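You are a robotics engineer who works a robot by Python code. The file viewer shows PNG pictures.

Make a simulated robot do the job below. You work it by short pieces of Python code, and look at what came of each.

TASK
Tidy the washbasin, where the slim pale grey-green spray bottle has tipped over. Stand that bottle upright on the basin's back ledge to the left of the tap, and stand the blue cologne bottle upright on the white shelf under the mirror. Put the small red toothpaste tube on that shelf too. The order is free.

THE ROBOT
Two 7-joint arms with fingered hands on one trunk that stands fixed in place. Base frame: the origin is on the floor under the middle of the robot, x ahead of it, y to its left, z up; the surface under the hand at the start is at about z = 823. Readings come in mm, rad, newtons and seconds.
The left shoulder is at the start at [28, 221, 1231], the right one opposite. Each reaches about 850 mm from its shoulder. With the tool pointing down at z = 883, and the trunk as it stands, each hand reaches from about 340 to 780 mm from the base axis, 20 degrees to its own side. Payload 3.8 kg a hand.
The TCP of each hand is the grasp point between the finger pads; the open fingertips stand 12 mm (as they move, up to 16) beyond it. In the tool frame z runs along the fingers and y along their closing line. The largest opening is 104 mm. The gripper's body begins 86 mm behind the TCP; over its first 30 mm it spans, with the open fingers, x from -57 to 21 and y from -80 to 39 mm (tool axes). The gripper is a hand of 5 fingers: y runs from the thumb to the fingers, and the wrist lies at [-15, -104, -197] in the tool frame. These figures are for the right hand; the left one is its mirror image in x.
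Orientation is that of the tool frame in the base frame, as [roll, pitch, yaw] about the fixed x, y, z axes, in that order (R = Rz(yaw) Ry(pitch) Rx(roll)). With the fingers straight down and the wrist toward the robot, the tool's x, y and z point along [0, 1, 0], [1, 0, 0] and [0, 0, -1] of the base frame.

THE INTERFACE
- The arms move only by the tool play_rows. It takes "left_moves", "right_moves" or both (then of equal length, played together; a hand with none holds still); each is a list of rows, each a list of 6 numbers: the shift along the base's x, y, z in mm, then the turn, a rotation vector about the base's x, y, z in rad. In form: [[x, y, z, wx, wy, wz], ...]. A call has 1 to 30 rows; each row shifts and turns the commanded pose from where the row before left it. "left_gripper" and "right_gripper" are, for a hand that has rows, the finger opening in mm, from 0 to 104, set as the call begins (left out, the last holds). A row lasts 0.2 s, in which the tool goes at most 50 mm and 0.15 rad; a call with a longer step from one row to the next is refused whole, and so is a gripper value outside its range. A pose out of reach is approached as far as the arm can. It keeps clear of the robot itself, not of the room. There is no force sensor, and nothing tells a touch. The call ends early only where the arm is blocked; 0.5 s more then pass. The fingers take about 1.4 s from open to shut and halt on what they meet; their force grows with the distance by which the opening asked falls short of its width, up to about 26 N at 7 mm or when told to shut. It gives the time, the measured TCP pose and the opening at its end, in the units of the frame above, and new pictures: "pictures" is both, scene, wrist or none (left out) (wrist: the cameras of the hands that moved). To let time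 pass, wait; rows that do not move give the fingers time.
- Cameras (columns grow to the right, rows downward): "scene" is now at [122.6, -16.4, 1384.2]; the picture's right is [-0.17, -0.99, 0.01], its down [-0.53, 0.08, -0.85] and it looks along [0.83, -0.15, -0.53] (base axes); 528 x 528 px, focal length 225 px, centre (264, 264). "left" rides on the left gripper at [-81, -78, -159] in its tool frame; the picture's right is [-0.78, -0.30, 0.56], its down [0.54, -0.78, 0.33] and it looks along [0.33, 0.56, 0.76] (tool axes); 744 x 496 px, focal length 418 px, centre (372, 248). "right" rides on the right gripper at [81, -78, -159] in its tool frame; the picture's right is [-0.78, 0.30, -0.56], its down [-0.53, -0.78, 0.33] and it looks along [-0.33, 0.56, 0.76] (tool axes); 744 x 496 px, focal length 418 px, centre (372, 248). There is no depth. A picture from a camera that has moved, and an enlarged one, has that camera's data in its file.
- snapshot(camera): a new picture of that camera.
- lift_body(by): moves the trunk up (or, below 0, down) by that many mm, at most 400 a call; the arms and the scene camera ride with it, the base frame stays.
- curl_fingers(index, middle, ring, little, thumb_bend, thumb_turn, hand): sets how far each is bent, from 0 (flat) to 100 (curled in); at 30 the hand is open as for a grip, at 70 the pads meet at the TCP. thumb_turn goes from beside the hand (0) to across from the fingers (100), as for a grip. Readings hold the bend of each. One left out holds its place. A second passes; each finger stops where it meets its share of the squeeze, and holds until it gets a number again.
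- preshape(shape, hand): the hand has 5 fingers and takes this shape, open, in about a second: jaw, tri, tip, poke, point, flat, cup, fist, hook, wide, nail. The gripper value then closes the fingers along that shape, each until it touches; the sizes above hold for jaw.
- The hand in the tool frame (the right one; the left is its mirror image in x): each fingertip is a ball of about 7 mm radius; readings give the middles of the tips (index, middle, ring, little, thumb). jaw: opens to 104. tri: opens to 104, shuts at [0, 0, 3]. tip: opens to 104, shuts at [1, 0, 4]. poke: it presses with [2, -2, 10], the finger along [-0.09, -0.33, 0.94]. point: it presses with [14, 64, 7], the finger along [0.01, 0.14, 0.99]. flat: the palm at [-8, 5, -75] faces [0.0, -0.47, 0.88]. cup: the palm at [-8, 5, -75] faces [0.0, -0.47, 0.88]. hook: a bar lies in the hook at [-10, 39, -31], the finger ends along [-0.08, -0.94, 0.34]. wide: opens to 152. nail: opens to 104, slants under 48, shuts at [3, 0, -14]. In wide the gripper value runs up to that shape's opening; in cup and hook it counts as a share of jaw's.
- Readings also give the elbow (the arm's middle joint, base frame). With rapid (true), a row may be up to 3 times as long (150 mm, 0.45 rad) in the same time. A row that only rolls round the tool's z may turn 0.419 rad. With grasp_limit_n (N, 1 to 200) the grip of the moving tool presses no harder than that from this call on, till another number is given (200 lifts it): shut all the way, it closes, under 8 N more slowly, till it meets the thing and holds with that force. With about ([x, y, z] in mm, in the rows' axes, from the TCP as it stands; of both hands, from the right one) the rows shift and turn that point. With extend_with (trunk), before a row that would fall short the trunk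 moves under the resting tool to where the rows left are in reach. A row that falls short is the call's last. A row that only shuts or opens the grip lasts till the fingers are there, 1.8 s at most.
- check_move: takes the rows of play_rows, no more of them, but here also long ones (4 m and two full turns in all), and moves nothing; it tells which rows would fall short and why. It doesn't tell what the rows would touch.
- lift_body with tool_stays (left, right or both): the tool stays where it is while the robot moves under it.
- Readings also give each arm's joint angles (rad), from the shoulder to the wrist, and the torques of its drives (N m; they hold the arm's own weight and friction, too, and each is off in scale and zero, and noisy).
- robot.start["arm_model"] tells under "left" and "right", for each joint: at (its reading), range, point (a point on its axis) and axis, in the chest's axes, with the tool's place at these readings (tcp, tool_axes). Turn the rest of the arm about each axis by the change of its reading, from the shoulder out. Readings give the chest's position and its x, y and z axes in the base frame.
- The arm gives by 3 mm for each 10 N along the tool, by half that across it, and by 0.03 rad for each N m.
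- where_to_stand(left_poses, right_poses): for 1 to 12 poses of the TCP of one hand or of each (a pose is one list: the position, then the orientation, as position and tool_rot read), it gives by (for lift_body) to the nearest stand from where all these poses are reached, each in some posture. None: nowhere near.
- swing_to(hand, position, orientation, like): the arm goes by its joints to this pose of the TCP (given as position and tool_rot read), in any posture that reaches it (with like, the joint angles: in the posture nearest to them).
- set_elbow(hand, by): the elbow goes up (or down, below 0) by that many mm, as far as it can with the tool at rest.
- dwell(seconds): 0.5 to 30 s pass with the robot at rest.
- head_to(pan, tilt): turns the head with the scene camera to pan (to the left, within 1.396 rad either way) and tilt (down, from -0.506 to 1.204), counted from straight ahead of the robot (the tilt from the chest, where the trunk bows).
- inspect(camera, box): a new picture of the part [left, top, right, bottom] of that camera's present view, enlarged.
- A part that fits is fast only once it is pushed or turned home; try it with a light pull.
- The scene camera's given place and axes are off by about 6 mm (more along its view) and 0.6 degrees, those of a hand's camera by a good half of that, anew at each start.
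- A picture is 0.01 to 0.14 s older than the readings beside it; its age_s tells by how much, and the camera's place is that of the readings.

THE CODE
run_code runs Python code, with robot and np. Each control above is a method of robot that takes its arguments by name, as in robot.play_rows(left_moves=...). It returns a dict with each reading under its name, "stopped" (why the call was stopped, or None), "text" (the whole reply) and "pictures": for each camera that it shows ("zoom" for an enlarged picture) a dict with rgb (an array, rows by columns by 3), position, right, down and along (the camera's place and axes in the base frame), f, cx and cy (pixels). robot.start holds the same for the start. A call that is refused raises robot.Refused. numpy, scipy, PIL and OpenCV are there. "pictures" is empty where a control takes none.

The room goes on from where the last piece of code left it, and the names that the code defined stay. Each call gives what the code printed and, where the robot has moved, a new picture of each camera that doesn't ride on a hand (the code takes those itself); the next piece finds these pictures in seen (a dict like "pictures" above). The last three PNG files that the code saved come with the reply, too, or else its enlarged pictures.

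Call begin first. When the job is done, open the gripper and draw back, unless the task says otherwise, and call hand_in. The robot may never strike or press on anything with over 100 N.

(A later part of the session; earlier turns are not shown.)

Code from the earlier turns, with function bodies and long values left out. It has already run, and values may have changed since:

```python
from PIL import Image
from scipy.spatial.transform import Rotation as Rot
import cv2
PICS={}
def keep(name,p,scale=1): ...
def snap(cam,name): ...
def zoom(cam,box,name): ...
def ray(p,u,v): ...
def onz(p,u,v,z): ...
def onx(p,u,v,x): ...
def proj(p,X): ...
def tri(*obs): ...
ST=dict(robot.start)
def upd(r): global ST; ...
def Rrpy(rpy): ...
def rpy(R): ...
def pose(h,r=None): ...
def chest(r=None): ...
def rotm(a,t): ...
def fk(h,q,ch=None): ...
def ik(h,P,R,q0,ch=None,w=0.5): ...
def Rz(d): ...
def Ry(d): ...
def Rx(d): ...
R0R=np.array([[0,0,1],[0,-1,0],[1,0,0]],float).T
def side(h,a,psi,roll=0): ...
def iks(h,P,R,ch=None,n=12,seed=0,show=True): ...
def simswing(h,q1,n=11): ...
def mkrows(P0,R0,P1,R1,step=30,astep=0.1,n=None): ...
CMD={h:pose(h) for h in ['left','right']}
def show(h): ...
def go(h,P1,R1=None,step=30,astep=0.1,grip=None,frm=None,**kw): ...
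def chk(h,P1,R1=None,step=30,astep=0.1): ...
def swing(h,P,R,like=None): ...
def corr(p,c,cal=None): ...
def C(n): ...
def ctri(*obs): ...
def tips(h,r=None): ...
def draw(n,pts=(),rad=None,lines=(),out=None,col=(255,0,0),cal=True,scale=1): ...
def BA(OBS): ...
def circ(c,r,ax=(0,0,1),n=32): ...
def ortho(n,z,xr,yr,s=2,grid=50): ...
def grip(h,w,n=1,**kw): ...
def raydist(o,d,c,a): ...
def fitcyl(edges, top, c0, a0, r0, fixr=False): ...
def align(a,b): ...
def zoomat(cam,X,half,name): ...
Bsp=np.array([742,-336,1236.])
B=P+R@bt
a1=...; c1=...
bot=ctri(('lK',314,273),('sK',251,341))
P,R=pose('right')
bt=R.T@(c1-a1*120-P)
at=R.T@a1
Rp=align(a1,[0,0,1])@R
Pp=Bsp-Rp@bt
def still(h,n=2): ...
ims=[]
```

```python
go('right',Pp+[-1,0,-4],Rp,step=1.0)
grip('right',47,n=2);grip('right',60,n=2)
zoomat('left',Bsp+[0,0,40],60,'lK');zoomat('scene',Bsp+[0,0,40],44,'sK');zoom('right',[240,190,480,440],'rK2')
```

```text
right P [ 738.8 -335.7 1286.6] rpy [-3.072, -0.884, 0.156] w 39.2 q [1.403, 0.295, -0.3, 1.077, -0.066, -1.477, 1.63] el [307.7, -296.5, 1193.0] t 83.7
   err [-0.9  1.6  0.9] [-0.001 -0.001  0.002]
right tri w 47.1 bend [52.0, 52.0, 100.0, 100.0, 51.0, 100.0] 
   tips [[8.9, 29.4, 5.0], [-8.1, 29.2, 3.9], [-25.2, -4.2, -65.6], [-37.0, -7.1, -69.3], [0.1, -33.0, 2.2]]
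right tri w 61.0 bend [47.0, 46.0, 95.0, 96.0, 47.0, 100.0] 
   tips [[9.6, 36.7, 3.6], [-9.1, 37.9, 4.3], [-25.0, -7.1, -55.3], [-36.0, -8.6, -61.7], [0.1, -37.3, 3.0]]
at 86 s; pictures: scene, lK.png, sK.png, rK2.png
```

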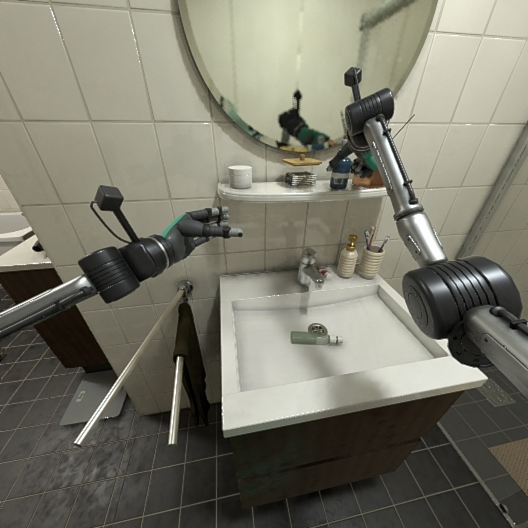

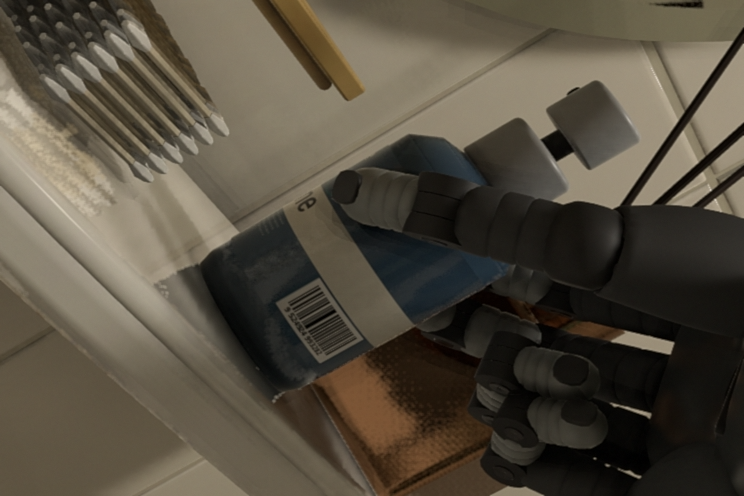

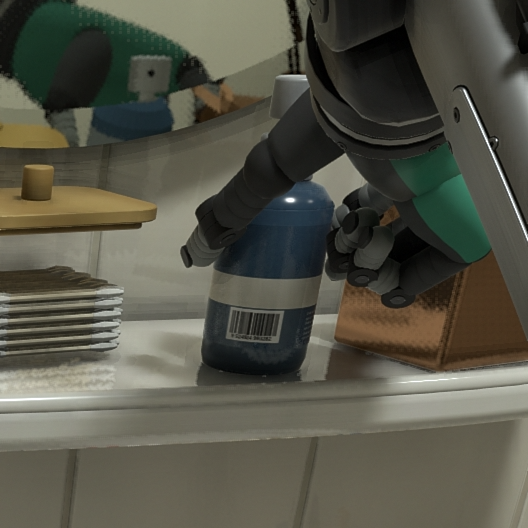

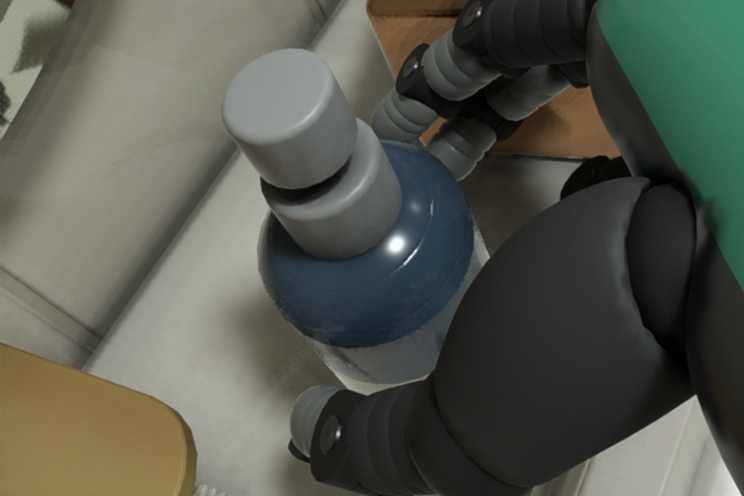

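```python
P0=CMD['right'][0]
go('right',P0+[-15,1,5],Rp,step=4)
go('right',P0+[-50,-2,18],Rp,step=8)
go('right',P0+[-160,-15,40],Rp,step=25)
snap('right','rL');zoom('scene',[205,80,425,300],'sL')
print(ctri(('sL',393,261),('rL',1,1))[0][:0])
```

```text
right P [ 725.5 -335.5 1288.6] rpy [-3.071, -0.885, 0.154] w 60.4 q [1.367, 0.312, -0.286, 1.173, -0.059, -1.536, 1.621] el [304.1, -301.7, 1182.8] t 87.5
   err [ 0.8  0.8 -2.1] [-0.    -0.002  0.001]
right P [ 690.4 -339.  1304.8] rpy [-3.071, -0.885, 0.154] w 60.4 q [1.314, 0.351, -0.251, 1.349, -0.044, -1.651, 1.593] el [299.9, -315.7, 1172.9] t 88.8
   err [0.7 0.3 1.1] [-0.    -0.002  0.001]
right P [ 581.9 -349.8 1326. ] rpy [-3.071, -0.885, 0.154] w 60.4 q [1.192, 0.466, -0.145, 1.789, 0.035, -1.958, 1.532] el [276.3, -350.2, 1142.3] t 90.4
   err [2.2 2.5 0.3] [-0.    -0.002  0.001]
[]
at 90 s; pictures: scene, rL.png, sL.png
```

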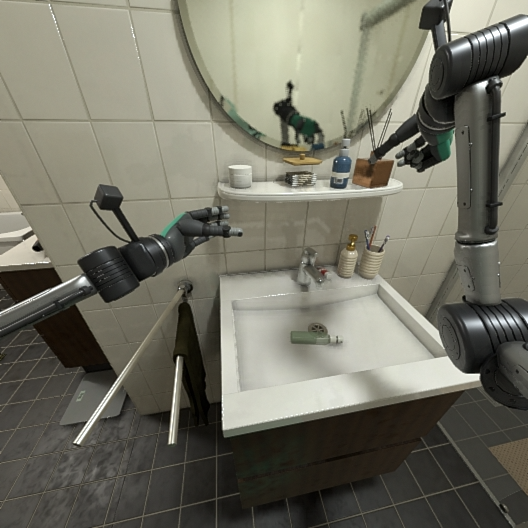

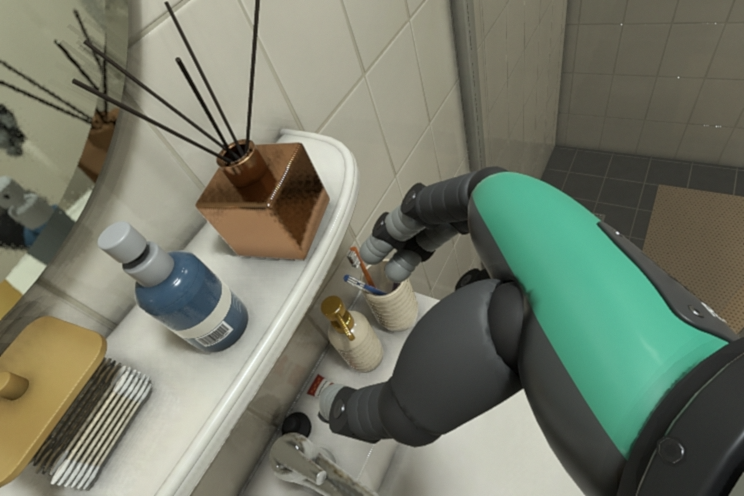

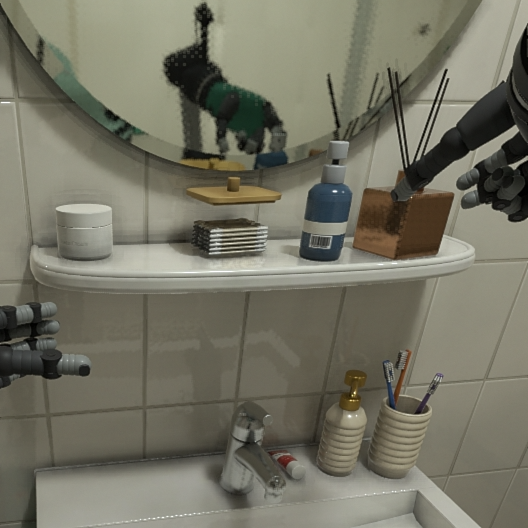

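```python
go('left',[500,180,1170],side('left',20,-45))
go('right',[520,-330,1200],side('right',33,25))
upd(robot.preshape(shape='tip',hand='right'));grip('right',38)
cam=np.array(PICS['sL']['position'])
Pt=np.array([520,-170,1090.]);d=cam-Pt;d/=np.linalg.norm(d)
# tool x toward the camera
zt=np.array([0.2,1,0.]);zt-=d*(zt@d);zt/=np.linalg.norm(zt)
print(d,zt)
for name,R in [('top',np.array([d,np.cross(zt,d),zt]).T)]:
    iks('right',Pt,R)
    chk('right',Pt,R)
```

```text
left P [ 501.7  180.1 1171.2] rpy [3.139, 1.218, 2.354] w 103.6 q [1.129, 1.412, -1.073, 2.463, 0.333, -0.97, 2.653] el [97.3, 501.5, 1207.5] t 92.6
   err [1.7 0.1 1.2] [0.003 0.002 0.   ]
right P [ 520.9 -327.6 1199.9] rpy [-3.138, -0.999, 0.437] w 60.4 q [0.499, 0.456, 0.166, 2.295, 0.201, -1.669, 1.496] el [164.0, -352.4, 1008.0] t 94.3
   err [ 0.9  2.4 -0.1] [ 0.004 -0.003  0.004]
right tip w 36.2 bend [57.0, 93.0, 95.0, 96.0, 55.0, 100.0] 
   tips [[0.0, 22.7, 4.1], [-9.7, -4.4, -47.7], [-24.9, -7.0, -56.3], [-36.0, -8.6, -61.7], [-0.6, -25.4, 3.5]]
[-0.768  0.298  0.567] [ 0.308  0.948 -0.081]
right [ 520. -170. 1090.] 12
    0.85 [ 0.57  1.09 -0.88  1.67  0.6   0.79  1.23] [ 120. -469. 1106.]
    0.85 [ 0.33  0.94 -0.52  1.67  0.25  0.72  1.47] [ 102. -448. 1061.]
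    0.85 [ 0.32  0.93 -0.49  1.67  0.22  0.72  1.49] [ 100. -446. 1058.]
    0.85 [ 0.27  0.87 -0.41  1.67  0.09  0.71  1.57] [  96. -436. 1044.]
every row is in reach
right fingertips at the last pose, as now bent (base frame): [[535.0, -168.0, 1109.0], [511.0, -217.0, 1086.0], [519.0, -229.0, 1075.0], [525.0, -238.0, 1068.0], [507.0, -164.0, 1069.0]]
at 97 s; pictures: scene
```

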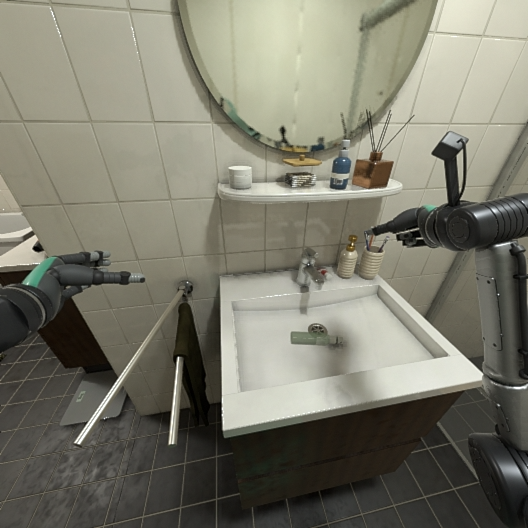

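```python
HV={}
def toolview(n,h,ax,ar,br,off=0,s=3.5):
    # rectify onto tool plane; ax=(horizontal idx, vertical idx, normal idx)
    p=C(n);P,R=HV[n]
    a=np.arange(ar[0],ar[1],1/s);b=np.arange(br[1],br[0],-1/s);A,B=np.meshgrid(a,b)
    T=np.zeros(A.shape+(3,));T[...,ax[0]]=A;T[...,ax[1]]=B;T[...,ax[2]]=off
    D=T@R.T+P-p['position'];zz=D@p['along'];u=p['cx']+p['f']*(D@p['right'])/zz;v=p['cy']+p['f']*(D@p['down'])/zz
    im=cv2.remap(np.ascontiguousarray(p['rgb']),(u-.5).astype(np.float32),(v-.5).astype(np.float32),cv2.INTER_CUBIC)
    im=(255*(im/255.)**.65).astype(np.uint8)
    for x in range(int(np.ceil(ar[0]/20))*20,int(ar[1]),20):
        c=int((x-ar[0])*s);im[::4,c]=(255,255,0);cv2.putText(im,str(x),(c+2,10),0,.4,(255,0,0))
    for y in range(int(np.ceil(br[0]/20))*20+20,int(br[1]),20):
        r=int((br[1]-y)*s);im[r,::4]=(255,255,0);cv2.putText(im,str(y),(2,r-2),0,.4,(255,0,0))
    print(n,'camera in tool',(R.T@(p['position']-P)).round(0))
    return im
Pt=np.array([500,-110,1130.]);zt=np.array([0.2,1,0.])
ctr=Pt-70*zt;d=cam-ctr;d/=np.linalg.norm(d);zt-=d*(zt@d);zt/=np.linalg.norm(zt)
Rt=np.array([d,np.cross(zt,d),zt]).T
go('right',Pt,Rt)
P,R=pose('right');zoomat('scene',P+R@[0,-40,-100],85,'sh1');HV['sh1']=(P,R)
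Image.fromarray(toolview('sh1','right',(2,1,0),(-250,30),(-160,80))).save('h1.png')
Rt2=np.array([np.cross(-d,zt),-d,zt]).T
chk('right',Pt,Rt2)
```

```text
right P [ 500.1 -109.1 1129.8] rpy [1.7, -0.567, 2.717] w 36.4 q [0.407, 1.005, -0.639, 1.915, 0.56, 0.501, 1.115] el [110.3, -456.7, 1077.1] t 100.6
   err [ 0.1  0.9 -0.2] [-0.004  0.003  0.003]
sh1 camera in tool [459.   3. -71.]
every row is in reach
right fingertips at the last pose, as now bent (base frame): [[522.0, -113.0, 1116.0], [477.0, -150.0, 1129.0], [464.0, -155.0, 1118.0], [454.0, -160.0, 1110.0], [482.0, -96.0, 1144.0]]
at 101 s; pictures: scene, sh1.png, h1.png
```

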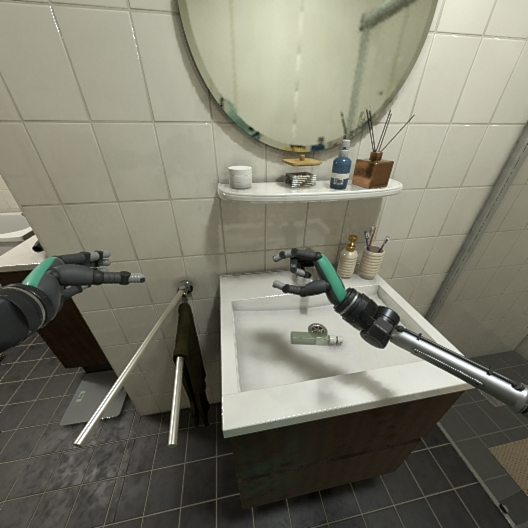

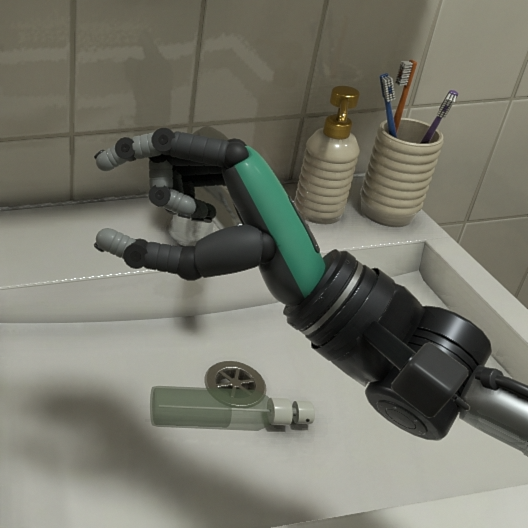

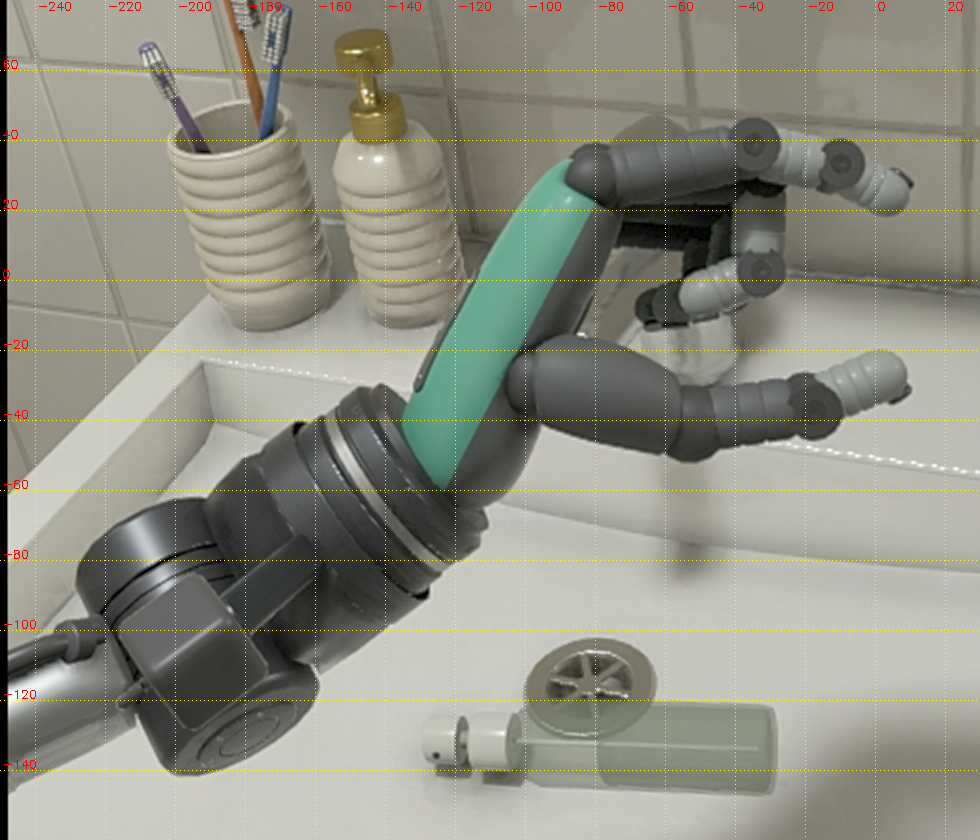

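```python
go('right',Pt,Rt2)
P,R=pose('right');zoomat('scene',P+R@[0,-40,-100],100,'sh2');HV['sh2']=(P,R)
Image.fromarray(toolview('sh2','right',(2,0,1),(-290,30),(-110,150),s=3)).save('h2.png')
```

```text
right P [ 500.1 -108.8 1130. ] rpy [-1.754, -0.995, -0.197] w 36.4 q [0.279, 0.569, -0.094, 2.253, 0.874, -1.119, 1.916] el [108.3, -376.6, 995.8] t 104.3
   err [0.1 1.2 0. ] [ 0.004 -0.003  0.007]
sh2 camera in tool [   5. -460.  -67.]
at 104 s; pictures: scene, sh2.png, h2.png
```

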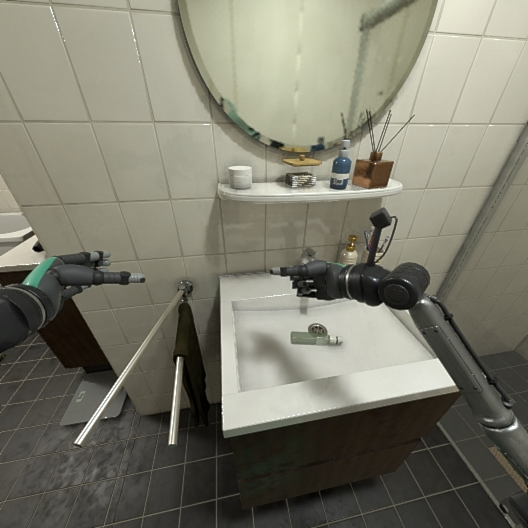

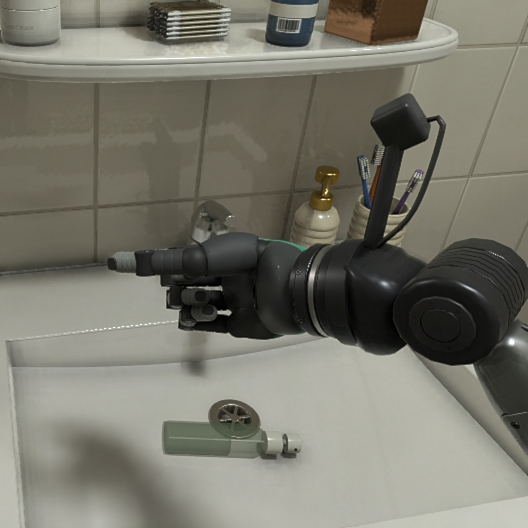

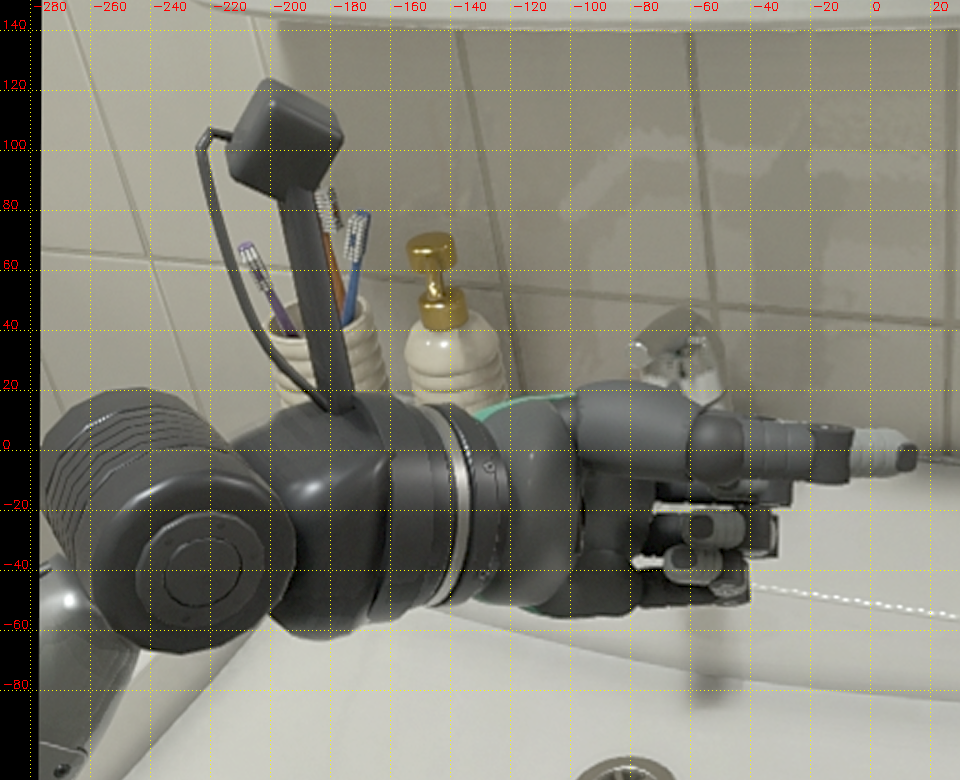

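```python
print('nozzle',ctri(('rA',261,156),('rB',195,91),('r1',570,192)))
print('bluebrush',ctri(('rA',308,85),('rB',219,5),('r1',671,186),('s1',389,6)))
print('spout end',ctri(('rA',133,346),('rB',130,333),('r4',335,434),('s1',203,211),('lA',697,333)))
print('spout tip',ctri(('rA',148,354),('rB',148,349),('s1',198,234),('lA',677,342)))
print('tap top',ctri(('rA',113,218),('s1',158,88),('lA',706,200),('r4',170,230)))
ENV=[('tap',[762,-273,892],[724,-273,1030],25),('lever',[724,-273,1038],[686,-273,1048],15),('spout',[740,-273,972],[690,-273,975],19),('spout2',[690,-273,975],[642,-273,975],15),('spout3',[640,-273,975],[634,-273,962],13),
('soap',[780,-443,892],[780,-443,980],31),('soap2',[779,-443,1000],[779,-443,1045],15),('nozzle',[779,-443,1048],[742,-421,1042],6),('cup',[768,-527,892],[768,-527,985],39),('brush',[768,-527,1000],[752,-482,1085],10),('plug',[822,-300,892],[822,-300,895],23)]
def envpts():
    out=[]
    for n,a,b,r in ENV:
        a=np.array(a,float);b=np.array(b,float)
        for t in np.linspace(0,1,3): out.append((a+(b-a)*t,r))
    return out
def drawsph(n,S,out=None,scale=1):
    p=C(n);im=np.ascontiguousarray(p['rgb']).copy()
    for X,r in S:
        u=proj(p,X);z=(np.array(X)-p['position'])@p['along']
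        if z>10: cv2.circle(im,(int(u[0]*16),int(u[1]*16)),int(16*r*p['f']/z),(255,0,0),1,cv2.LINE_AA,4)
    Image.fromarray(im).save((out or n+'_d')+'.png')
for n in ['s1','rA','rB']: drawsph(n,envpts())
```

```text
nozzle (array([ 735.4, -418.2, 1045.6]), [0.8, 1.2, 1.3])
bluebrush (array([ 766.4, -477. , 1078.4]), [0.7, 0.5, 1.1, 2.1])
spout end (array([ 633.5, -274.4,  985.3]), [1.4, 1.5, 0.5, 0.8, 0.6])
spout tip (array([ 635.8, -274.1,  962.3]), [0.4, 0.9, 1.1, 1.2])
tap top (array([ 744.5, -273.6, 1026. ]), [0.3, 1.8, 2.5, 3.8])
at 104 s; pictures: s1_d.png, rA_d.png, rB_d.png
```

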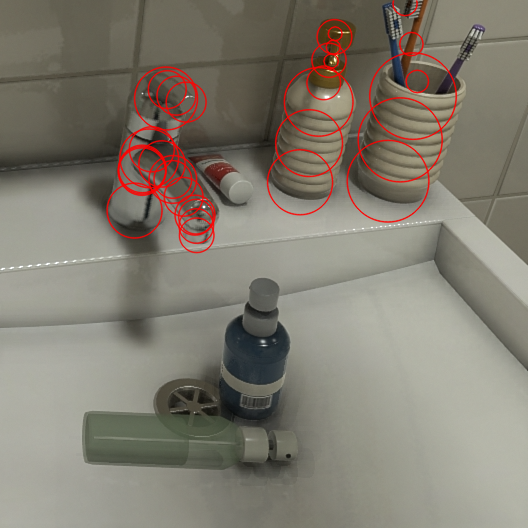

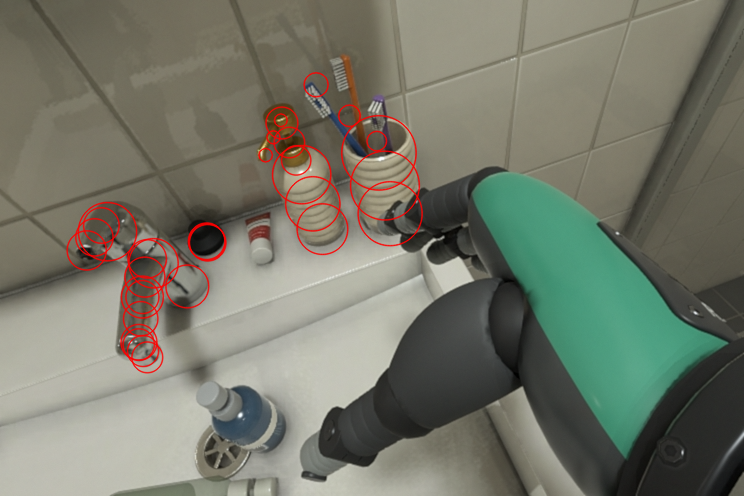

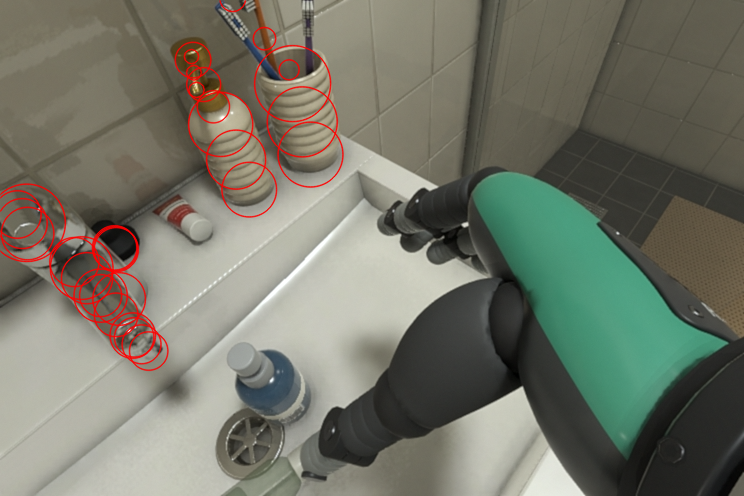

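```python
ENV[0]=('tap',[762,-273,892],[736,-273,1022],25);ENV[1]=('lever',[730,-273,1035],[686,-273,1048],15)
ENV[4]=('spout3',[638,-274,980],[635,-274,966],13)
ENV[7]=('nozzle',[779,-443,1050],[735,-418,1046],6);ENV[9]=('brush',[768,-527,1000],[766,-477,1078],10)
def chain(pts,n=3):
    out=[]
    for (a,ra),(b,rb_) in zip(pts[:-1],pts[1:]):
        for t in np.linspace(0,1,n,endpoint=False): out.append((np.array(a)*(1-t)+np.array(b)*t,ra*(1-t)+rb_*t))
    out.append((np.array(pts[-1][0],float),pts[-1][1]));return out
def handmodel(h='right',w=37,shape='tip'):
    e=(w-37)/2
    H={}
    H['index']=chain([((0 if shape=='tip' else 8,25+e,4),7),((3 if shape=='tip' else 9,33+.8*e,-10),7.5),((6 if shape=='tip' else 10,39+.55*e,-35),8),((9,30,-82),9)])
    if shape=='tip': H['middle']=chain([((-10,-4,-48),7),((-10,2,-33),7.5),((-10,27,-34),8),((-10,32,-80),9)])
    else: H['middle']=chain([((-9,25+e,4),7),((-9,34+.8*e,-10),7.5),((-9,41+.55*e,-35),8),((-10,32,-80),9)])
    if shape=='jaw':
        H['ring']=chain([((-27,25+e,0),7),((-27,33+.8*e,-14),7.5),((-27,39+.55*e,-38),8),((-28,28,-83),9)])
        H['little']=chain([((-43,28+e,-12),7),((-44,32+.8*e,-25),7.5),((-45,33+.55*e,-46),8),((-47,24,-88),10)])
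    else:
        H['ring']=chain([((-26,-2,-42),7.5),((-27,20,-38),8),((-28,28,-83),9)])
        H['little']=chain([((-40,-4,-48),7.5),((-44,14,-48),8),((-47,24,-88),10)])
    H['thumb']=chain([((0,-26-e,3),7.5),((0,-36-.6*e,-18),9),((2,-41-.2*e,-53),10),((6,-32,-80),15),((6,-29,-98),13)])
    H['palm']=sum([chain([((x,22,-92),16),((x,-45,-120),18)],4) for x in (5,-17,-38)],[])
    H['wrist']=chain([((-15,-58,-138),33),((-15,-78,-163),36),((-15,-104,-197),45)],2)
    H['cam']=chain([((10,-78,-158),9),((70,-85,-168),9)],5)+[(np.array([85,-88,-172.]),22)]
    names=[k for k in H for _ in H[k]];X=np.array([s[0] for k in H for s in H[k]],float);r=np.array([s[1] for k in H for s in H[k]],float)
    if h=='left':X[:,0]*=-1
    return names,X,r
def boxd(X,lo,hi):
    q=np.maximum(np.array(lo)-X,X-np.array(hi));return np.linalg.norm(np.maximum(q,0),axis=1)+np.minimum(q.max(1),0)
BOX={'ledge':([702,-578,700],[850,30,892]),'front':([330,-578,400],[400,30,892]),'lrim':([330,-7,700],[850,30,892]),'rrim':([330,-578,700],[850,-542,892]),'wall':([847,-2000,0],[1000,600,3000]),'shelf':([685,-560,1200],[850,0,1236])}
def envd(X,r,skip=()):
    D={}
    for n,a,b,rr in ENV:
        if n in skip: continue
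        a=np.array(a,float);b=np.array(b,float);t=np.clip((X-a)@(b-a)/((b-a)@(b-a)),0,1)
        D[n]=np.linalg.norm(X-a-t[:,None]*(b-a),axis=1)-rr-r
    for n,(lo,hi) in BOX.items():
        if n not in skip: D[n]=boxd(X,lo,hi)-r
    return D
def clear(P,R,M,skip=(),top=4):
    names,X,r=M;D=envd(X@R.T+P,r,skip)
    L=sorted([(round(float(d.min()),1),n,names[int(d.argmin())]) for n,d in D.items()])
    return L[:top]
M=handmodel('right',38)
res=[]
for flip in [0,180]:
  for gx in [765,775]:
    best=[]
    for a in range(30,95,5):
      for psi in range(-15,20,5):
        for ro in range(-15,20,5):
            R=Rx(ro)@Rz(psi)@Ry(a)@Rx(flip)@R0R
            P=np.array([gx,-369.3,905])-R[:,2]*3
            c=clear(P,R,M,skip=('ledge',))[0]
            l=envd(M[1]@R.T+P,M[2])['ledge'].min()
            if l>1: best.append((c,a,psi,ro,round(l,1)))
    best.sort(key=lambda t:-t[0][0]);print(flip,gx);[print('  ',b) for b in best[:6]]
```

```text
0 765
   ((4.7, 'soap', 'index'), 45, 5, 5, np.float64(3.1))
   ((3.8, 'soap', 'index'), 50, 5, 5, np.float64(3.0))
   ((3.6, 'soap', 'index'), 45, 10, 0, np.float64(5.3))
   ((3.0, 'soap', 'index'), 40, 10, 5, np.float64(1.9))
   ((2.8, 'soap', 'index'), 50, 10, 0, np.float64(5.2))
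   ((2.4, 'spout3', 'wrist'), 40, 10, 0, np.float64(4.1))
0 775
   ((-0.7, 'soap', 'index'), 45, 5, 5, np.float64(3.1))
   ((-1.4, 'spout3', 'wrist'), 45, 0, 5, np.float64(3.1))
   ((-1.8, 'spout3', 'wrist'), 40, 10, 0, np.float64(4.1))
   ((-1.8, 'soap', 'index'), 45, 10, 0, np.float64(5.3))
   ((-2.1, 'soap', 'index'), 50, 5, 5, np.float64(3.0))
   ((-2.2, 'soap', 'index'), 45, 15, -5, np.float64(3.3))
180 765
   ((14.7, 'soap', 'thumb'), 30, -15, 10, np.float64(1.1))
   ((14.7, 'soap', 'thumb'), 35, -15, 10, np.float64(1.1))
   ((14.7, 'soap', 'thumb'), 40, -15, 10, np.float64(1.1))
   ((14.4, 'soap', 'thumb'), 30, -15, -5, np.float64(3.4))
   ((14.4, 'soap', 'thumb'), 30, -15, 5, np.float64(3.3))
   ((14.4, 'soap', 'thumb'), 35, -15, -5, np.float64(3.3))
180 775
   ((11.1, 'soap', 'thumb'), 30, -15, -5, np.float64(3.4))
   ((11.1, 'soap', 'thumb'), 35, -15, -5, np.float64(3.3))
   ((11.1, 'soap', 'thumb'), 40, -15, -5, np.float64(3.2))
   ((11.0, 'soap', 'thumb'), 30, -15, 0, np.float64(5.5))
   ((10.9, 'soap', 'thumb'), 30, -15, 5, np.float64(3.3))
   ((10.9, 'soap', 'thumb'), 30, -15, 10, np.float64(1.1))
at 104 s; pictures: none, as the robot has not moved
```

```python
go('right',[600,-400,1130],side('right',30,15))
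go('left',[600,230,1150],side('left',20,-20))
CH={0:chest()}
r=upd(robot.lift_body(by=-100,tool_stays='both'));print(r['text']);CH[-100]=chest()
```

```text
right P [ 602.1 -398.8 1129.7] rpy [3.139, -1.047, 0.268] w 36.4 q [0.436, 0.824, -0.079, 1.965, 0.182, -1.264, 1.967] el [127.5, -437.0, 1055.8] t 107.0
   err [ 2.1  1.2 -0.3] [-0.001 -0.     0.004]
left P [ 599.3  229.2 1151.1] rpy [3.141, 1.225, 2.79] w 103.6 q [1.143, 1.026, -1.121, 2.108, 0.11, -1.386, 2.721] el [185.8, 458.6, 1162.0] t 108.5
   err [-0.7 -0.8  1.1] [-0.001 -0.003 -0.002]
time: 110.7
left_position: [599.7, 229.2, 1151.3]
left_tool_rot: [-3.139, 1.225, 2.792]
left_gripper_width: 103.6
left_shape: jaw
left_bend: [30.0, 30.0, 30.0, 30.0, 30.0, 97.0]
left_fingertips: [[-6.4, 57.5, 3.4], [11.3, 59.2, 3.3], [27.9, 59.5, -0.1], [43.3, 57.3, -19.5], [0.8, -59.9, 2.6]]
left_joint angles: [1.407, 1.033, -0.951, 2.192, 0.358, -1.552, 2.539]
left_joint torques: [10.52, 2.23, 7.43, 0.0, -1.25, 0.55, -0.06]
left_elbow: [222.6, 461.3, 1086.5]
right_position: [602.2, -398.8, 1129.0]
right_tool_rot: [3.137, -1.05, 0.269]
right_gripper_width: 36.4
right_shape: tip
right_bend: [55.0, 93.0, 95.0, 96.0, 55.0, 100.0]
right_fingertips: [[-0.5, 26.1, 3.8], [-8.8, -4.3, -47.2], [-24.8, -7.3, -55.3], [-37.1, -8.6, -61.9], [0.2, -26.3, 3.5]]
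right_joint angles: [0.766, 0.892, -0.047, 2.037, 0.353, -1.511, 1.88]
right_joint torques: [10.1, 6.99, 4.34, 2.62, -0.5, 0.86, -0.1]
right_elbow: [187.6, -448.6, 987.9]
trunk travel left (down, up): [-205.0, 252.0]
chest position: [18.8, 0.6, 1132.1]
chest axes: [[0.9861, 0.0, -0.166], [0.0, 1.0, 0.0], [0.166, 0.0, 0.9861]]
head pan, tilt: [-0.169, 0.501]
at 111 s; pictures: scene
```

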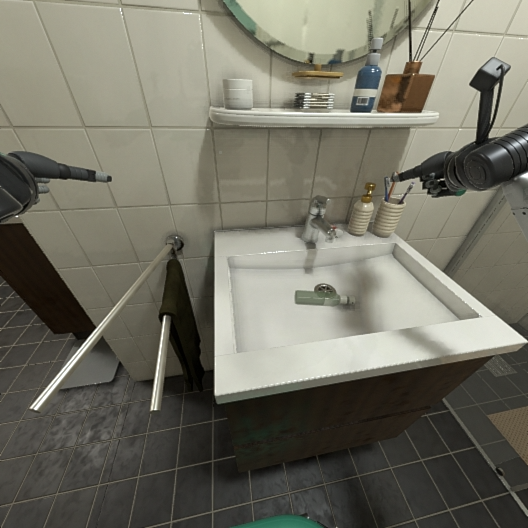

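```python
def chest_at(d):
    t=-d/100;return np.array([-11.7+30.5*t,0,1233.4-101*t]),rotm([0,1,0],0.062+0.1047*t)
def flipR(a,psi,ro=0): return Rx(ro)@Rz(psi)@Ry(a)@Rx(180)@R0R
for a,psi in [(40,-8),(50,-8),(40,-12)]:
    R=flipR(a,psi);P=np.array([778,-369.3,905])-R[:,2]*3
    print(a,psi,clear(P,R,M,top=5))
R=flipR(40,-10);P=np.array([778,-369.3,905])-R[:,2]*3
for d in [-100,-200,-280]:
    print(d);iks('right',P,R,chest_at(d))
for d in [-200,-100,0,100]:
    print(d);iks('right',[755,-140,1247],flipR(40,10),chest_at(d),n=8)
```

```text
40 -8 [(5.4, 'ledge', 'index'), (6.1, 'soap', 'thumb'), (20.0, 'tap', 'index'), (24.1, 'nozzle', 'palm'), (29.1, 'spout', 'middle')]
50 -8 [(4.0, 'nozzle', 'palm'), (4.6, 'soap', 'thumb'), (5.2, 'ledge', 'index'), (20.4, 'tap', 'index'), (30.2, 'plug', 'index')]
40 -12 [(5.4, 'ledge', 'index'), (8.2, 'soap', 'thumb'), (18.1, 'tap', 'index'), (25.1, 'spout', 'palm'), (27.4, 'nozzle', 'palm')]
-100
right [ 775.737 -368.901  906.928] 10
    0.57 [ 1.33  0.18  0.7   0.6   0.38 -1.27 -2.35] [ 328. -292. 1035.]
    0.57 [ 1.28  0.27  0.4   0.6   0.67 -1.22 -2.27] [ 320. -310. 1027.]
    0.57 [ 1.27  0.51 -0.34  0.6   1.37 -1.04 -2.14] [ 302. -355. 1034.]
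    0.57 [ 1.33  0.6  -0.69  0.6   1.69 -0.94 -2.14] [ 298. -370. 1047.]
-200
right [ 775.737 -368.901  906.928] 11
    0.93 [ 1.47  0.78 -0.7   0.96  1.62 -1.04 -1.81] [ 301. -413.  962.]
    0.93 [ 1.49  0.79 -0.74  0.96  1.65 -1.03 -1.82] [ 300. -415.  965.]
    0.93 [ 1.47  0.78 -0.7   0.96 -1.53  1.04  1.33] [ 302. -413.  962.]
    0.93 [ 1.63  0.87 -1.06  0.96 -1.26  0.92  1.3 ] [ 294. -427.  991.]
-280
right [ 775.737 -368.901  906.928] 11
    0.98 [ 1.86  0.93 -1.09  1.05 -1.29  1.03  1.45] [ 307. -440.  939.]
    0.97 [ 1.9   0.94 -1.16  1.05  1.9  -1.01 -1.7 ] [ 305. -441.  945.]
    0.88 [ 1.71  0.86 -0.79  1.05 -1.49  1.13  1.47] [ 317. -429.  914.]
    0.81 [ 1.65  0.81 -0.63  1.05  1.53 -1.19 -1.67] [ 323. -421.  901.]
-200
right [755, -140, 1247] 0
-100
right [755, -140, 1247] 0
0
right [755, -140, 1247] 0
100
right [755, -140, 1247] 0
at 111 s; pictures: none, as the robot has not moved
```

```python
ENV+= [('jar',[792,-63,1240],[792,-63,1260],36),('blue',[741,-336,1240],[741,-336,1340],25)]
BOX['swabs']=([746,-283,1230],[815,-186,1302]);BOX['diff']=([708,-480,1230],[790,-397,1305]);BOX['shelf']=([685,-560,1200],[850,0,1233])
qf=np.array([1.5,.8,-.7,1.0,-1.5,1.04,1.33])
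for a in [30,38]:
  for psi in [-30,-20,-10,0]:
    R=flipR(a,psi);P=np.array([748,-133,1248.])
    s=''
    for d in [-200,-100,0]:
        q,e=ik('right',P,R,qf,chest_at(d),w=0.1);s+=f' | {d}: e={e:.0f} {q.round(2)}'
    print(a,psi,clear(P,R,M,top=3),s)
for a,psi in [(30,-12),(35,-12),(30,-8)]:
    R=flipR(a,psi);P=np.array([778,-369.3,905])-R[:,2]*3
    print(a,psi,clear(P,R,M,top=5))
```

```text
30 -30 [(6.0, 'shelf', 'index'), (7.5, 'jar', 'index'), (22.6, 'swabs', 'thumb')]  | -200: e=0 [ 2.2   0.27 -0.97  0.92 -2.2   1.26  2.29] | -100: e=0 [ 1.96  0.42 -1.19  1.14 -2.16  1.07  2.46] | 0: e=0 [ 1.68  0.46 -1.24  1.19 -2.29  0.91  2.55]
30 -20 [(6.0, 'shelf', 'index'), (11.4, 'jar', 'index'), (20.1, 'swabs', 'thumb')]  | -200: e=0 [ 2.18  0.32 -0.93  0.92 -2.03  1.22  2.1 ] | -100: e=0 [ 1.91  0.46 -1.09  1.14 -2.01  1.02  2.22] | 0: e=0 [ 1.64  0.51 -1.18  1.18 -2.08  0.83  2.27]
30 -10 [(6.0, 'shelf', 'index'), (15.0, 'jar', 'index'), (17.2, 'swabs', 'thumb')]  | -200: e=0 [ 2.17  0.33 -0.87  0.86 -1.86  1.22  1.87] | -100: e=0 [ 1.84  0.46 -0.94  1.08 -1.86  1.04  1.93] | 0: e=0 [ 1.58  0.51 -1.05  1.13 -1.85  0.83  1.91]
30 0 [(6.0, 'shelf', 'index'), (12.5, 'swabs', 'thumb'), (17.2, 'jar', 'index')]  | -200: e=0 [ 2.19  0.31 -0.83  0.71 -1.68  1.25  1.62] | -100: e=0 [ 1.83  0.44 -0.87  0.97 -1.67  1.09  1.65] | 0: e=0 [ 1.56  0.48 -0.96  1.01 -1.61  0.9   1.56]
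38 -30 [(5.5, 'shelf', 'index'), (7.4, 'jar', 'index'), (22.8, 'swabs', 'thumb')]  | -200: e=0 [ 2.3   0.18 -1.    0.66 -2.06  1.29  2.23] | -100: e=0 [ 2.    0.35 -1.16  0.98 -2.04  1.14  2.4 ] | 0: e=0 [ 1.7   0.4  -1.18  1.05 -2.15  0.98  2.45]
38 -20 [(5.5, 'shelf', 'index'), (11.1, 'jar', 'index'), (20.2, 'swabs', 'thumb')]  | -200: e=0 [ 2.28  0.21 -0.94  0.64 -1.93  1.28  2.03] | -100: e=0 [ 1.95  0.38 -1.04  0.96 -1.93  1.13  2.15] | 0: e=0 [ 1.68  0.44 -1.15  1.03 -1.94  0.93  2.19]
38 -10 [(5.5, 'shelf', 'index'), (15.1, 'jar', 'index'), (16.7, 'swabs', 'thumb')]  | -200: e=0 [ 2.3   0.19 -0.87  0.51 -1.8   1.3   1.78] | -100: e=0 [ 1.91  0.36 -0.92  0.88 -1.8   1.16  1.89] | 0: e=0 [ 1.66  0.44 -1.07  0.96 -1.73  0.95  1.87]
38 0 [(5.5, 'shelf', 'index'), (11.7, 'swabs', 'thumb'), (17.4, 'jar', 'index')]  | -200: e=4 [ 2.37  0.09 -0.66  0.19 -1.82  1.36  1.46] | -100: e=0 [ 1.93  0.33 -0.88  0.72 -1.64  1.22  1.62] | 0: e=0 [ 1.65  0.39 -0.95  0.81 -1.58  1.05  1.55]
30 -12 [(5.5, 'ledge', 'index'), (9.0, 'soap', 'thumb'), (17.7, 'tap', 'index'), (24.8, 'spout', 'palm'), (29.2, 'plug', 'index')]
35 -12 [(5.4, 'ledge', 'index'), (8.7, 'soap', 'thumb'), (17.8, 'tap', 'index'), (25.5, 'spout', 'middle'), (29.2, 'plug', 'index')]
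30 -8 [(5.5, 'ledge', 'index'), (7.1, 'soap', 'thumb'), (20.1, 'tap', 'index'), (29.6, 'spout', 'palm'), (30.1, 'plug', 'index')]
at 111 s; pictures: none, as the robot has not moved
```

```python
def armclear(h,q,M,ch=None,skip=()):
    P,R,pts=fk(h,q,ch);c=clear(P,R,M,skip,top=2)
    X=np.array([pts[3]+(pts[5]-pts[3])*t for t in np.linspace(0,1,10)]);r=np.array([70,45,35,30,28,28,28,28,30,40.])
    D=envd(X,r,skip);a=sorted([(round(float(d.min())),n,int(d.argmin())) for n,d in D.items()])[0]
    return c,a
def simswing(h,q1,M,n=11):
    q0=np.array(ST[h+'_joint angles'])
    for t in np.linspace(0,1,n):
        q=q0+(q1-q0)*t;P,R,pts=fk(h,q)
        print(round(t,2),'tcp',P.round(0),'wr',pts[5].round(0),'el',pts[3].round(0),armclear(h,q,M))
go('right',[540,-400,1130],side('right',30,15))
Rf=flipR(35,-12);Pf=np.array([550,-350,1110.])
qa,e=ik('right',Pf,Rf,np.array([0.9,1.0,-.5,2.0,-1.5,1.2,1.6]),w=0.3);print(qa,e)
simswing('right',qa,M)
```

```text
right P [ 541.5 -398.6 1131. ] rpy [3.139, -1.05, 0.268] w 36.4 q [0.531, 0.922, 0.201, 2.251, 0.421, -1.587, 1.88] el [147.0, -456.3, 977.9] t 111.6
   err [1.5 1.4 1. ] [-0.001 -0.003  0.004]
[ 0.586  1.103  0.184  1.968 -1.641  1.215  1.838] 0.0008736877672532798
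0.0 tcp [ 541. -397. 1131.] wr [ 342. -343. 1216.] el [ 146. -456.  976.] ([(144.2, 'shelf', 'index'), (173.7, 'lever', 'thumb')], (132, 'front', 0))
0.1 tcp [ 560. -415. 1203.] wr [ 346. -350. 1217.] el [ 145. -460.  980.] ([(108.6, 'shelf', 'index'), (133.2, 'diff', 'index')], (135, 'front', 0))
0.2 tcp [ 560. -416. 1272.] wr [ 351. -357. 1219.] el [ 145. -462.  985.] ([(120.3, 'shelf', 'thumb'), (133.3, 'diff', 'index')], (137, 'front', 0))
0.3 tcp [ 549. -397. 1328.] wr [ 356. -365. 1221.] el [ 144. -465.  989.] ([(145.6, 'shelf', 'thumb'), (149.9, 'diff', 'thumb')], (140, 'front', 0))
0.4 tcp [ 536. -362. 1360.] wr [ 360. -372. 1222.] el [ 143. -468.  994.] ([(168.0, 'blue', 'thumb'), (169.0, 'diff', 'thumb')], (143, 'front', 0))
0.5 tcp [ 527. -319. 1365.] wr [ 364. -380. 1224.] el [ 142. -471.  999.] ([(175.4, 'blue', 'thumb'), (177.1, 'shelf', 'thumb')], (146, 'front', 0))
0.6 tcp [ 527. -281. 1341.] wr [ 367. -388. 1226.] el [ 141. -474. 1003.] ([(164.3, 'shelf', 'thumb'), (179.7, 'blue', 'thumb')], (149, 'front', 0))
0.7 tcp [ 535. -259. 1294.] wr [ 371. -396. 1228.] el [ 140. -476. 1008.] ([(140.8, 'shelf', 'thumb'), (176.2, 'blue', 'thumb')], (153, 'front', 0))
0.8 tcp [ 547. -263. 1233.] wr [ 374. -404. 1231.] el [ 139. -479. 1012.] ([(126.0, 'shelf', 'thumb'), (165.7, 'blue', 'thumb')], (156, 'front', 0))
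0.9 tcp [ 555. -294. 1168.] wr [ 376. -412. 1233.] el [ 137. -481. 1017.] ([(120.4, 'shelf', 'index'), (154.3, 'lever', 'thumb')], (160, 'front', 0))
1.0 tcp [ 550. -350. 1110.] wr [ 379. -420. 1235.] el [ 136. -483. 1022.] ([(128.3, 'lever', 'index'), (139.1, 'spout3', 'index')], (163, 'front', 0))
at 112 s; pictures: scene
```

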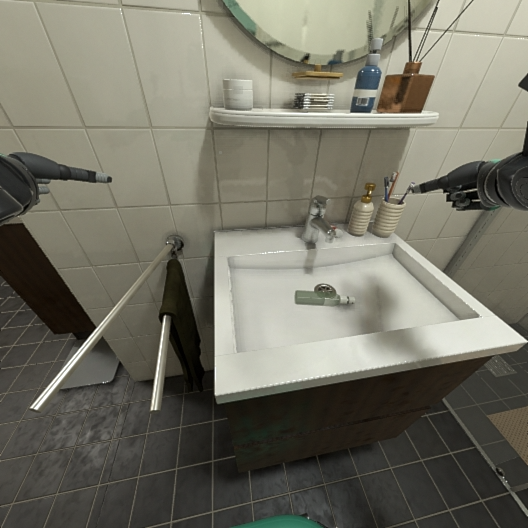

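```python
swing('right',Pf,Rf,qa)
go('right',[590,-350,1080],Rf)
r=upd(robot.lift_body(by=-90,tool_stays='both'));show('right');show('left');print(ST['chest position'],ST['chest axes'],ST['trunk travel left (down, up)'])
snap('right','rM')
```

```text
right P [ 549.9 -349.4 1109.7] rpy [-3.139, 0.962, 2.938] w 37.0 q [0.023, 1.527, 0.508, 1.969, -1.304, 0.836, 1.792] el [84.8, -513.4, 1117.9] t 115.0
right P [ 590.  -349.8 1080.3] rpy [3.141, 0.962, 2.934] w 37.0 q [-0.124, 1.749, 0.412, 1.855, -1.063, 0.567, 1.62] el [101.1, -506.7, 1178.0] t 116.0
   err [0.  0.2 0.3] [-0.    -0.002  0.002]
right P [ 590.8 -349.3 1080.3] rpy [3.139, 0.962, 2.934] w 37.0 q [0.239, 1.745, 0.504, 1.84, -1.077, 0.85, 1.766] el [127.0, -509.1, 1081.9] t 118.1
left P [ 600.8  229.8 1151.5] rpy [3.141, 1.223, 2.788] w 103.6 q [1.74, 0.946, -0.789, 2.162, 0.55, -1.758, 2.36] el [286.2, 448.1, 1014.3] t 118.1
[57.6, -0.3, 1029.9] [[0.9534, 0.0, -0.3017], [0.0, 1.0, 0.0001], [0.3017, -0.0001, 0.9534]] [-115.0, 342.0]
at 118 s; pictures: scene, rM.png
```

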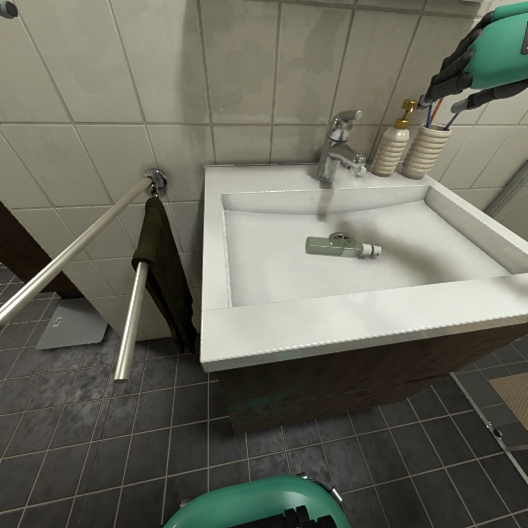

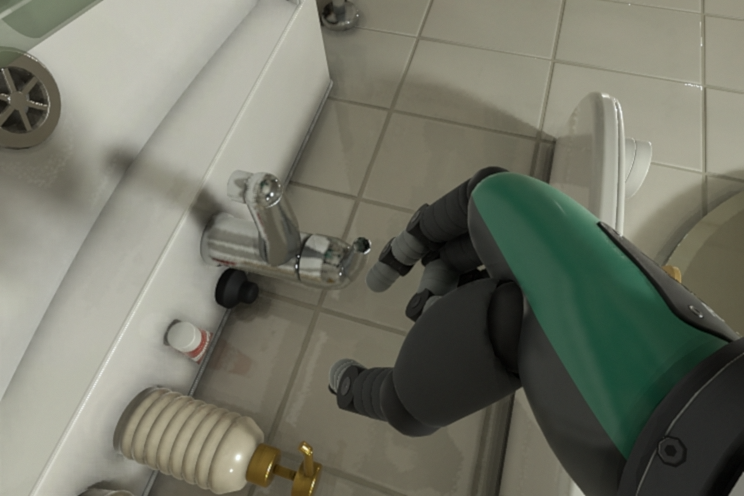

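```python
def simpath(h,wps,M,skip=(),n=5):
    P0,R0=CMD[h];q=np.array(ST[h+'_joint angles'])
    for P1,R1 in wps:
        w=Rot.from_matrix(R1@R0.T).as_rotvec()
        for t in np.linspace(0,1,n+1)[1:]:
            P=P0+(np.array(P1)-P0)*t;R=Rot.from_rotvec(w*t).as_matrix()@R0
            q,e=ik(h,P,R,q,w=1.0);c,a=armclear(h,q,M,skip=skip)
            print(P.round(0),f'e={e:.0f}',q.round(2),'el',fk(h,q)[2][3].round(0),c,a)
        P0,R0=np.array(P1,float),R1
Gt=np.array([776,-369.3,905])-Rf[:,2]*3
simpath('right',[([620,-370,990],Rf),(Gt+[-60,2,35],Rf),(Gt,Rf)],M,n=4)
chk('right',[620,-370,990],Rf)
```

```text
[ 598. -355. 1058.] e=0 [ 0.21  1.72  0.48  1.85 -1.1   0.81  1.74] el [ 127. -508. 1072.] [(76.9, 'lever', 'index'), (79.5, 'spout3', 'index')] (201, 'front', 0)
[ 605. -360. 1035.] e=0 [ 0.18  1.7   0.46  1.85 -1.11  0.77  1.71] el [ 129. -509. 1065.] [(64.5, 'spout3', 'index'), (67.8, 'spout2', 'index')] (196, 'front', 0)
[ 612. -365. 1012.] e=0 [ 0.14  1.69  0.44  1.84 -1.1   0.73  1.66] el [ 130. -510. 1060.] [(51.9, 'spout3', 'index'), (54.8, 'spout2', 'index')] (184, 'front', 4)
[ 620. -370.  990.] e=0 [ 0.09  1.69  0.42  1.83 -1.08  0.68  1.61] el [ 132. -510. 1057.] [(45.5, 'spout3', 'index'), (47.0, 'spout2', 'index')] (171, 'front', 5)
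[ 643. -369.  978.] e=0 [-0.08  1.8   0.49  1.75 -0.93  0.58  1.49] el [ 150. -503. 1081.] [(33.8, 'spout3', 'index'), (35.4, 'spout2', 'index')] (174, 'front', 5)
[ 667. -368.  966.] e=0 [-0.24  1.88  0.57  1.67 -0.8   0.52  1.39] el [ 171. -495. 1093.] [(27.7, 'spout2', 'index'), (28.6, 'spout3', 'index')] (172, 'front', 6)
[ 690. -368.  954.] e=0 [-0.4   1.95  0.66  1.58 -0.69  0.49  1.29] el [ 194. -486. 1097.] [(26.4, 'spout2', 'index'), (27.6, 'spout3', 'index')] (165, 'shelf', 9)
[ 714. -367.  942.] e=0 [-0.54  2.01  0.75  1.48 -0.6   0.47  1.2 ] el [ 217. -477. 1096.] [(24.4, 'spout', 'index'), (25.5, 'spout2', 'index')] (149, 'nozzle', 9)
[ 729. -367.  933.] e=0 [-0.63  2.05  0.8   1.41 -0.54  0.48  1.14] el [ 231. -470. 1093.] [(24.5, 'spout', 'index'), (25.9, 'spout2', 'palm')] (133, 'nozzle', 9)
[ 744. -368.  924.] e=0 [-0.71  2.09  0.86  1.33 -0.49  0.48  1.08] el [ 246. -463. 1088.] [(22.9, 'ledge', 'index'), (23.2, 'spout', 'middle')] (118, 'nozzle', 9)
[ 759. -368.  915.] e=0 [-0.79  2.14  0.91  1.25 -0.44  0.49  1.03] el [ 261. -455. 1082.] [(14.2, 'ledge', 'index'), (15.6, 'soap', 'thumb')] (103, 'nozzle', 9)
[ 774. -369.  907.] e=0 [-0.87  2.19  0.96  1.16 -0.4   0.51  0.98] el [ 276. -446. 1075.] [(5.4, 'ledge', 'index'), (9.4, 'soap', 'thumb')] (89, 'nozzle', 9)
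every row is in reach
right fingertips at the last pose, as now bent (base frame): [[629.0, -345.0, 988.0], [587.0, -367.0, 1024.0], [589.0, -370.0, 1042.0], [590.0, -372.0, 1056.0], [617.0, -397.0, 988.0]]
at 118 s; pictures: scene
```

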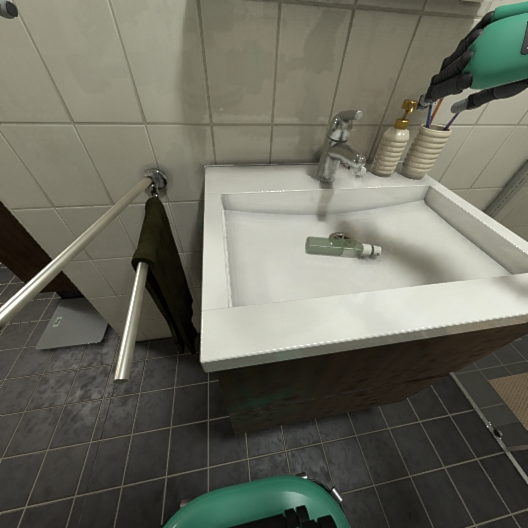

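```python
go('right',[620,-370,990],Rf,step=20)
r=upd(robot.head_to(pan=-0.45,tilt=0.15))
snap('right','rN')
```

```text
right P [ 621.2 -369.2  990.6] rpy [3.142, 0.962, 2.936] w 37.0 q [0.093, 1.696, 0.408, 1.824, -1.063, 0.668, 1.59] el [132.6, -509.1, 1060.2] t 119.7
   err [1.2 0.8 0.6] [-0.001 -0.002  0.004]
at 121 s; pictures: scene, rN.png
```

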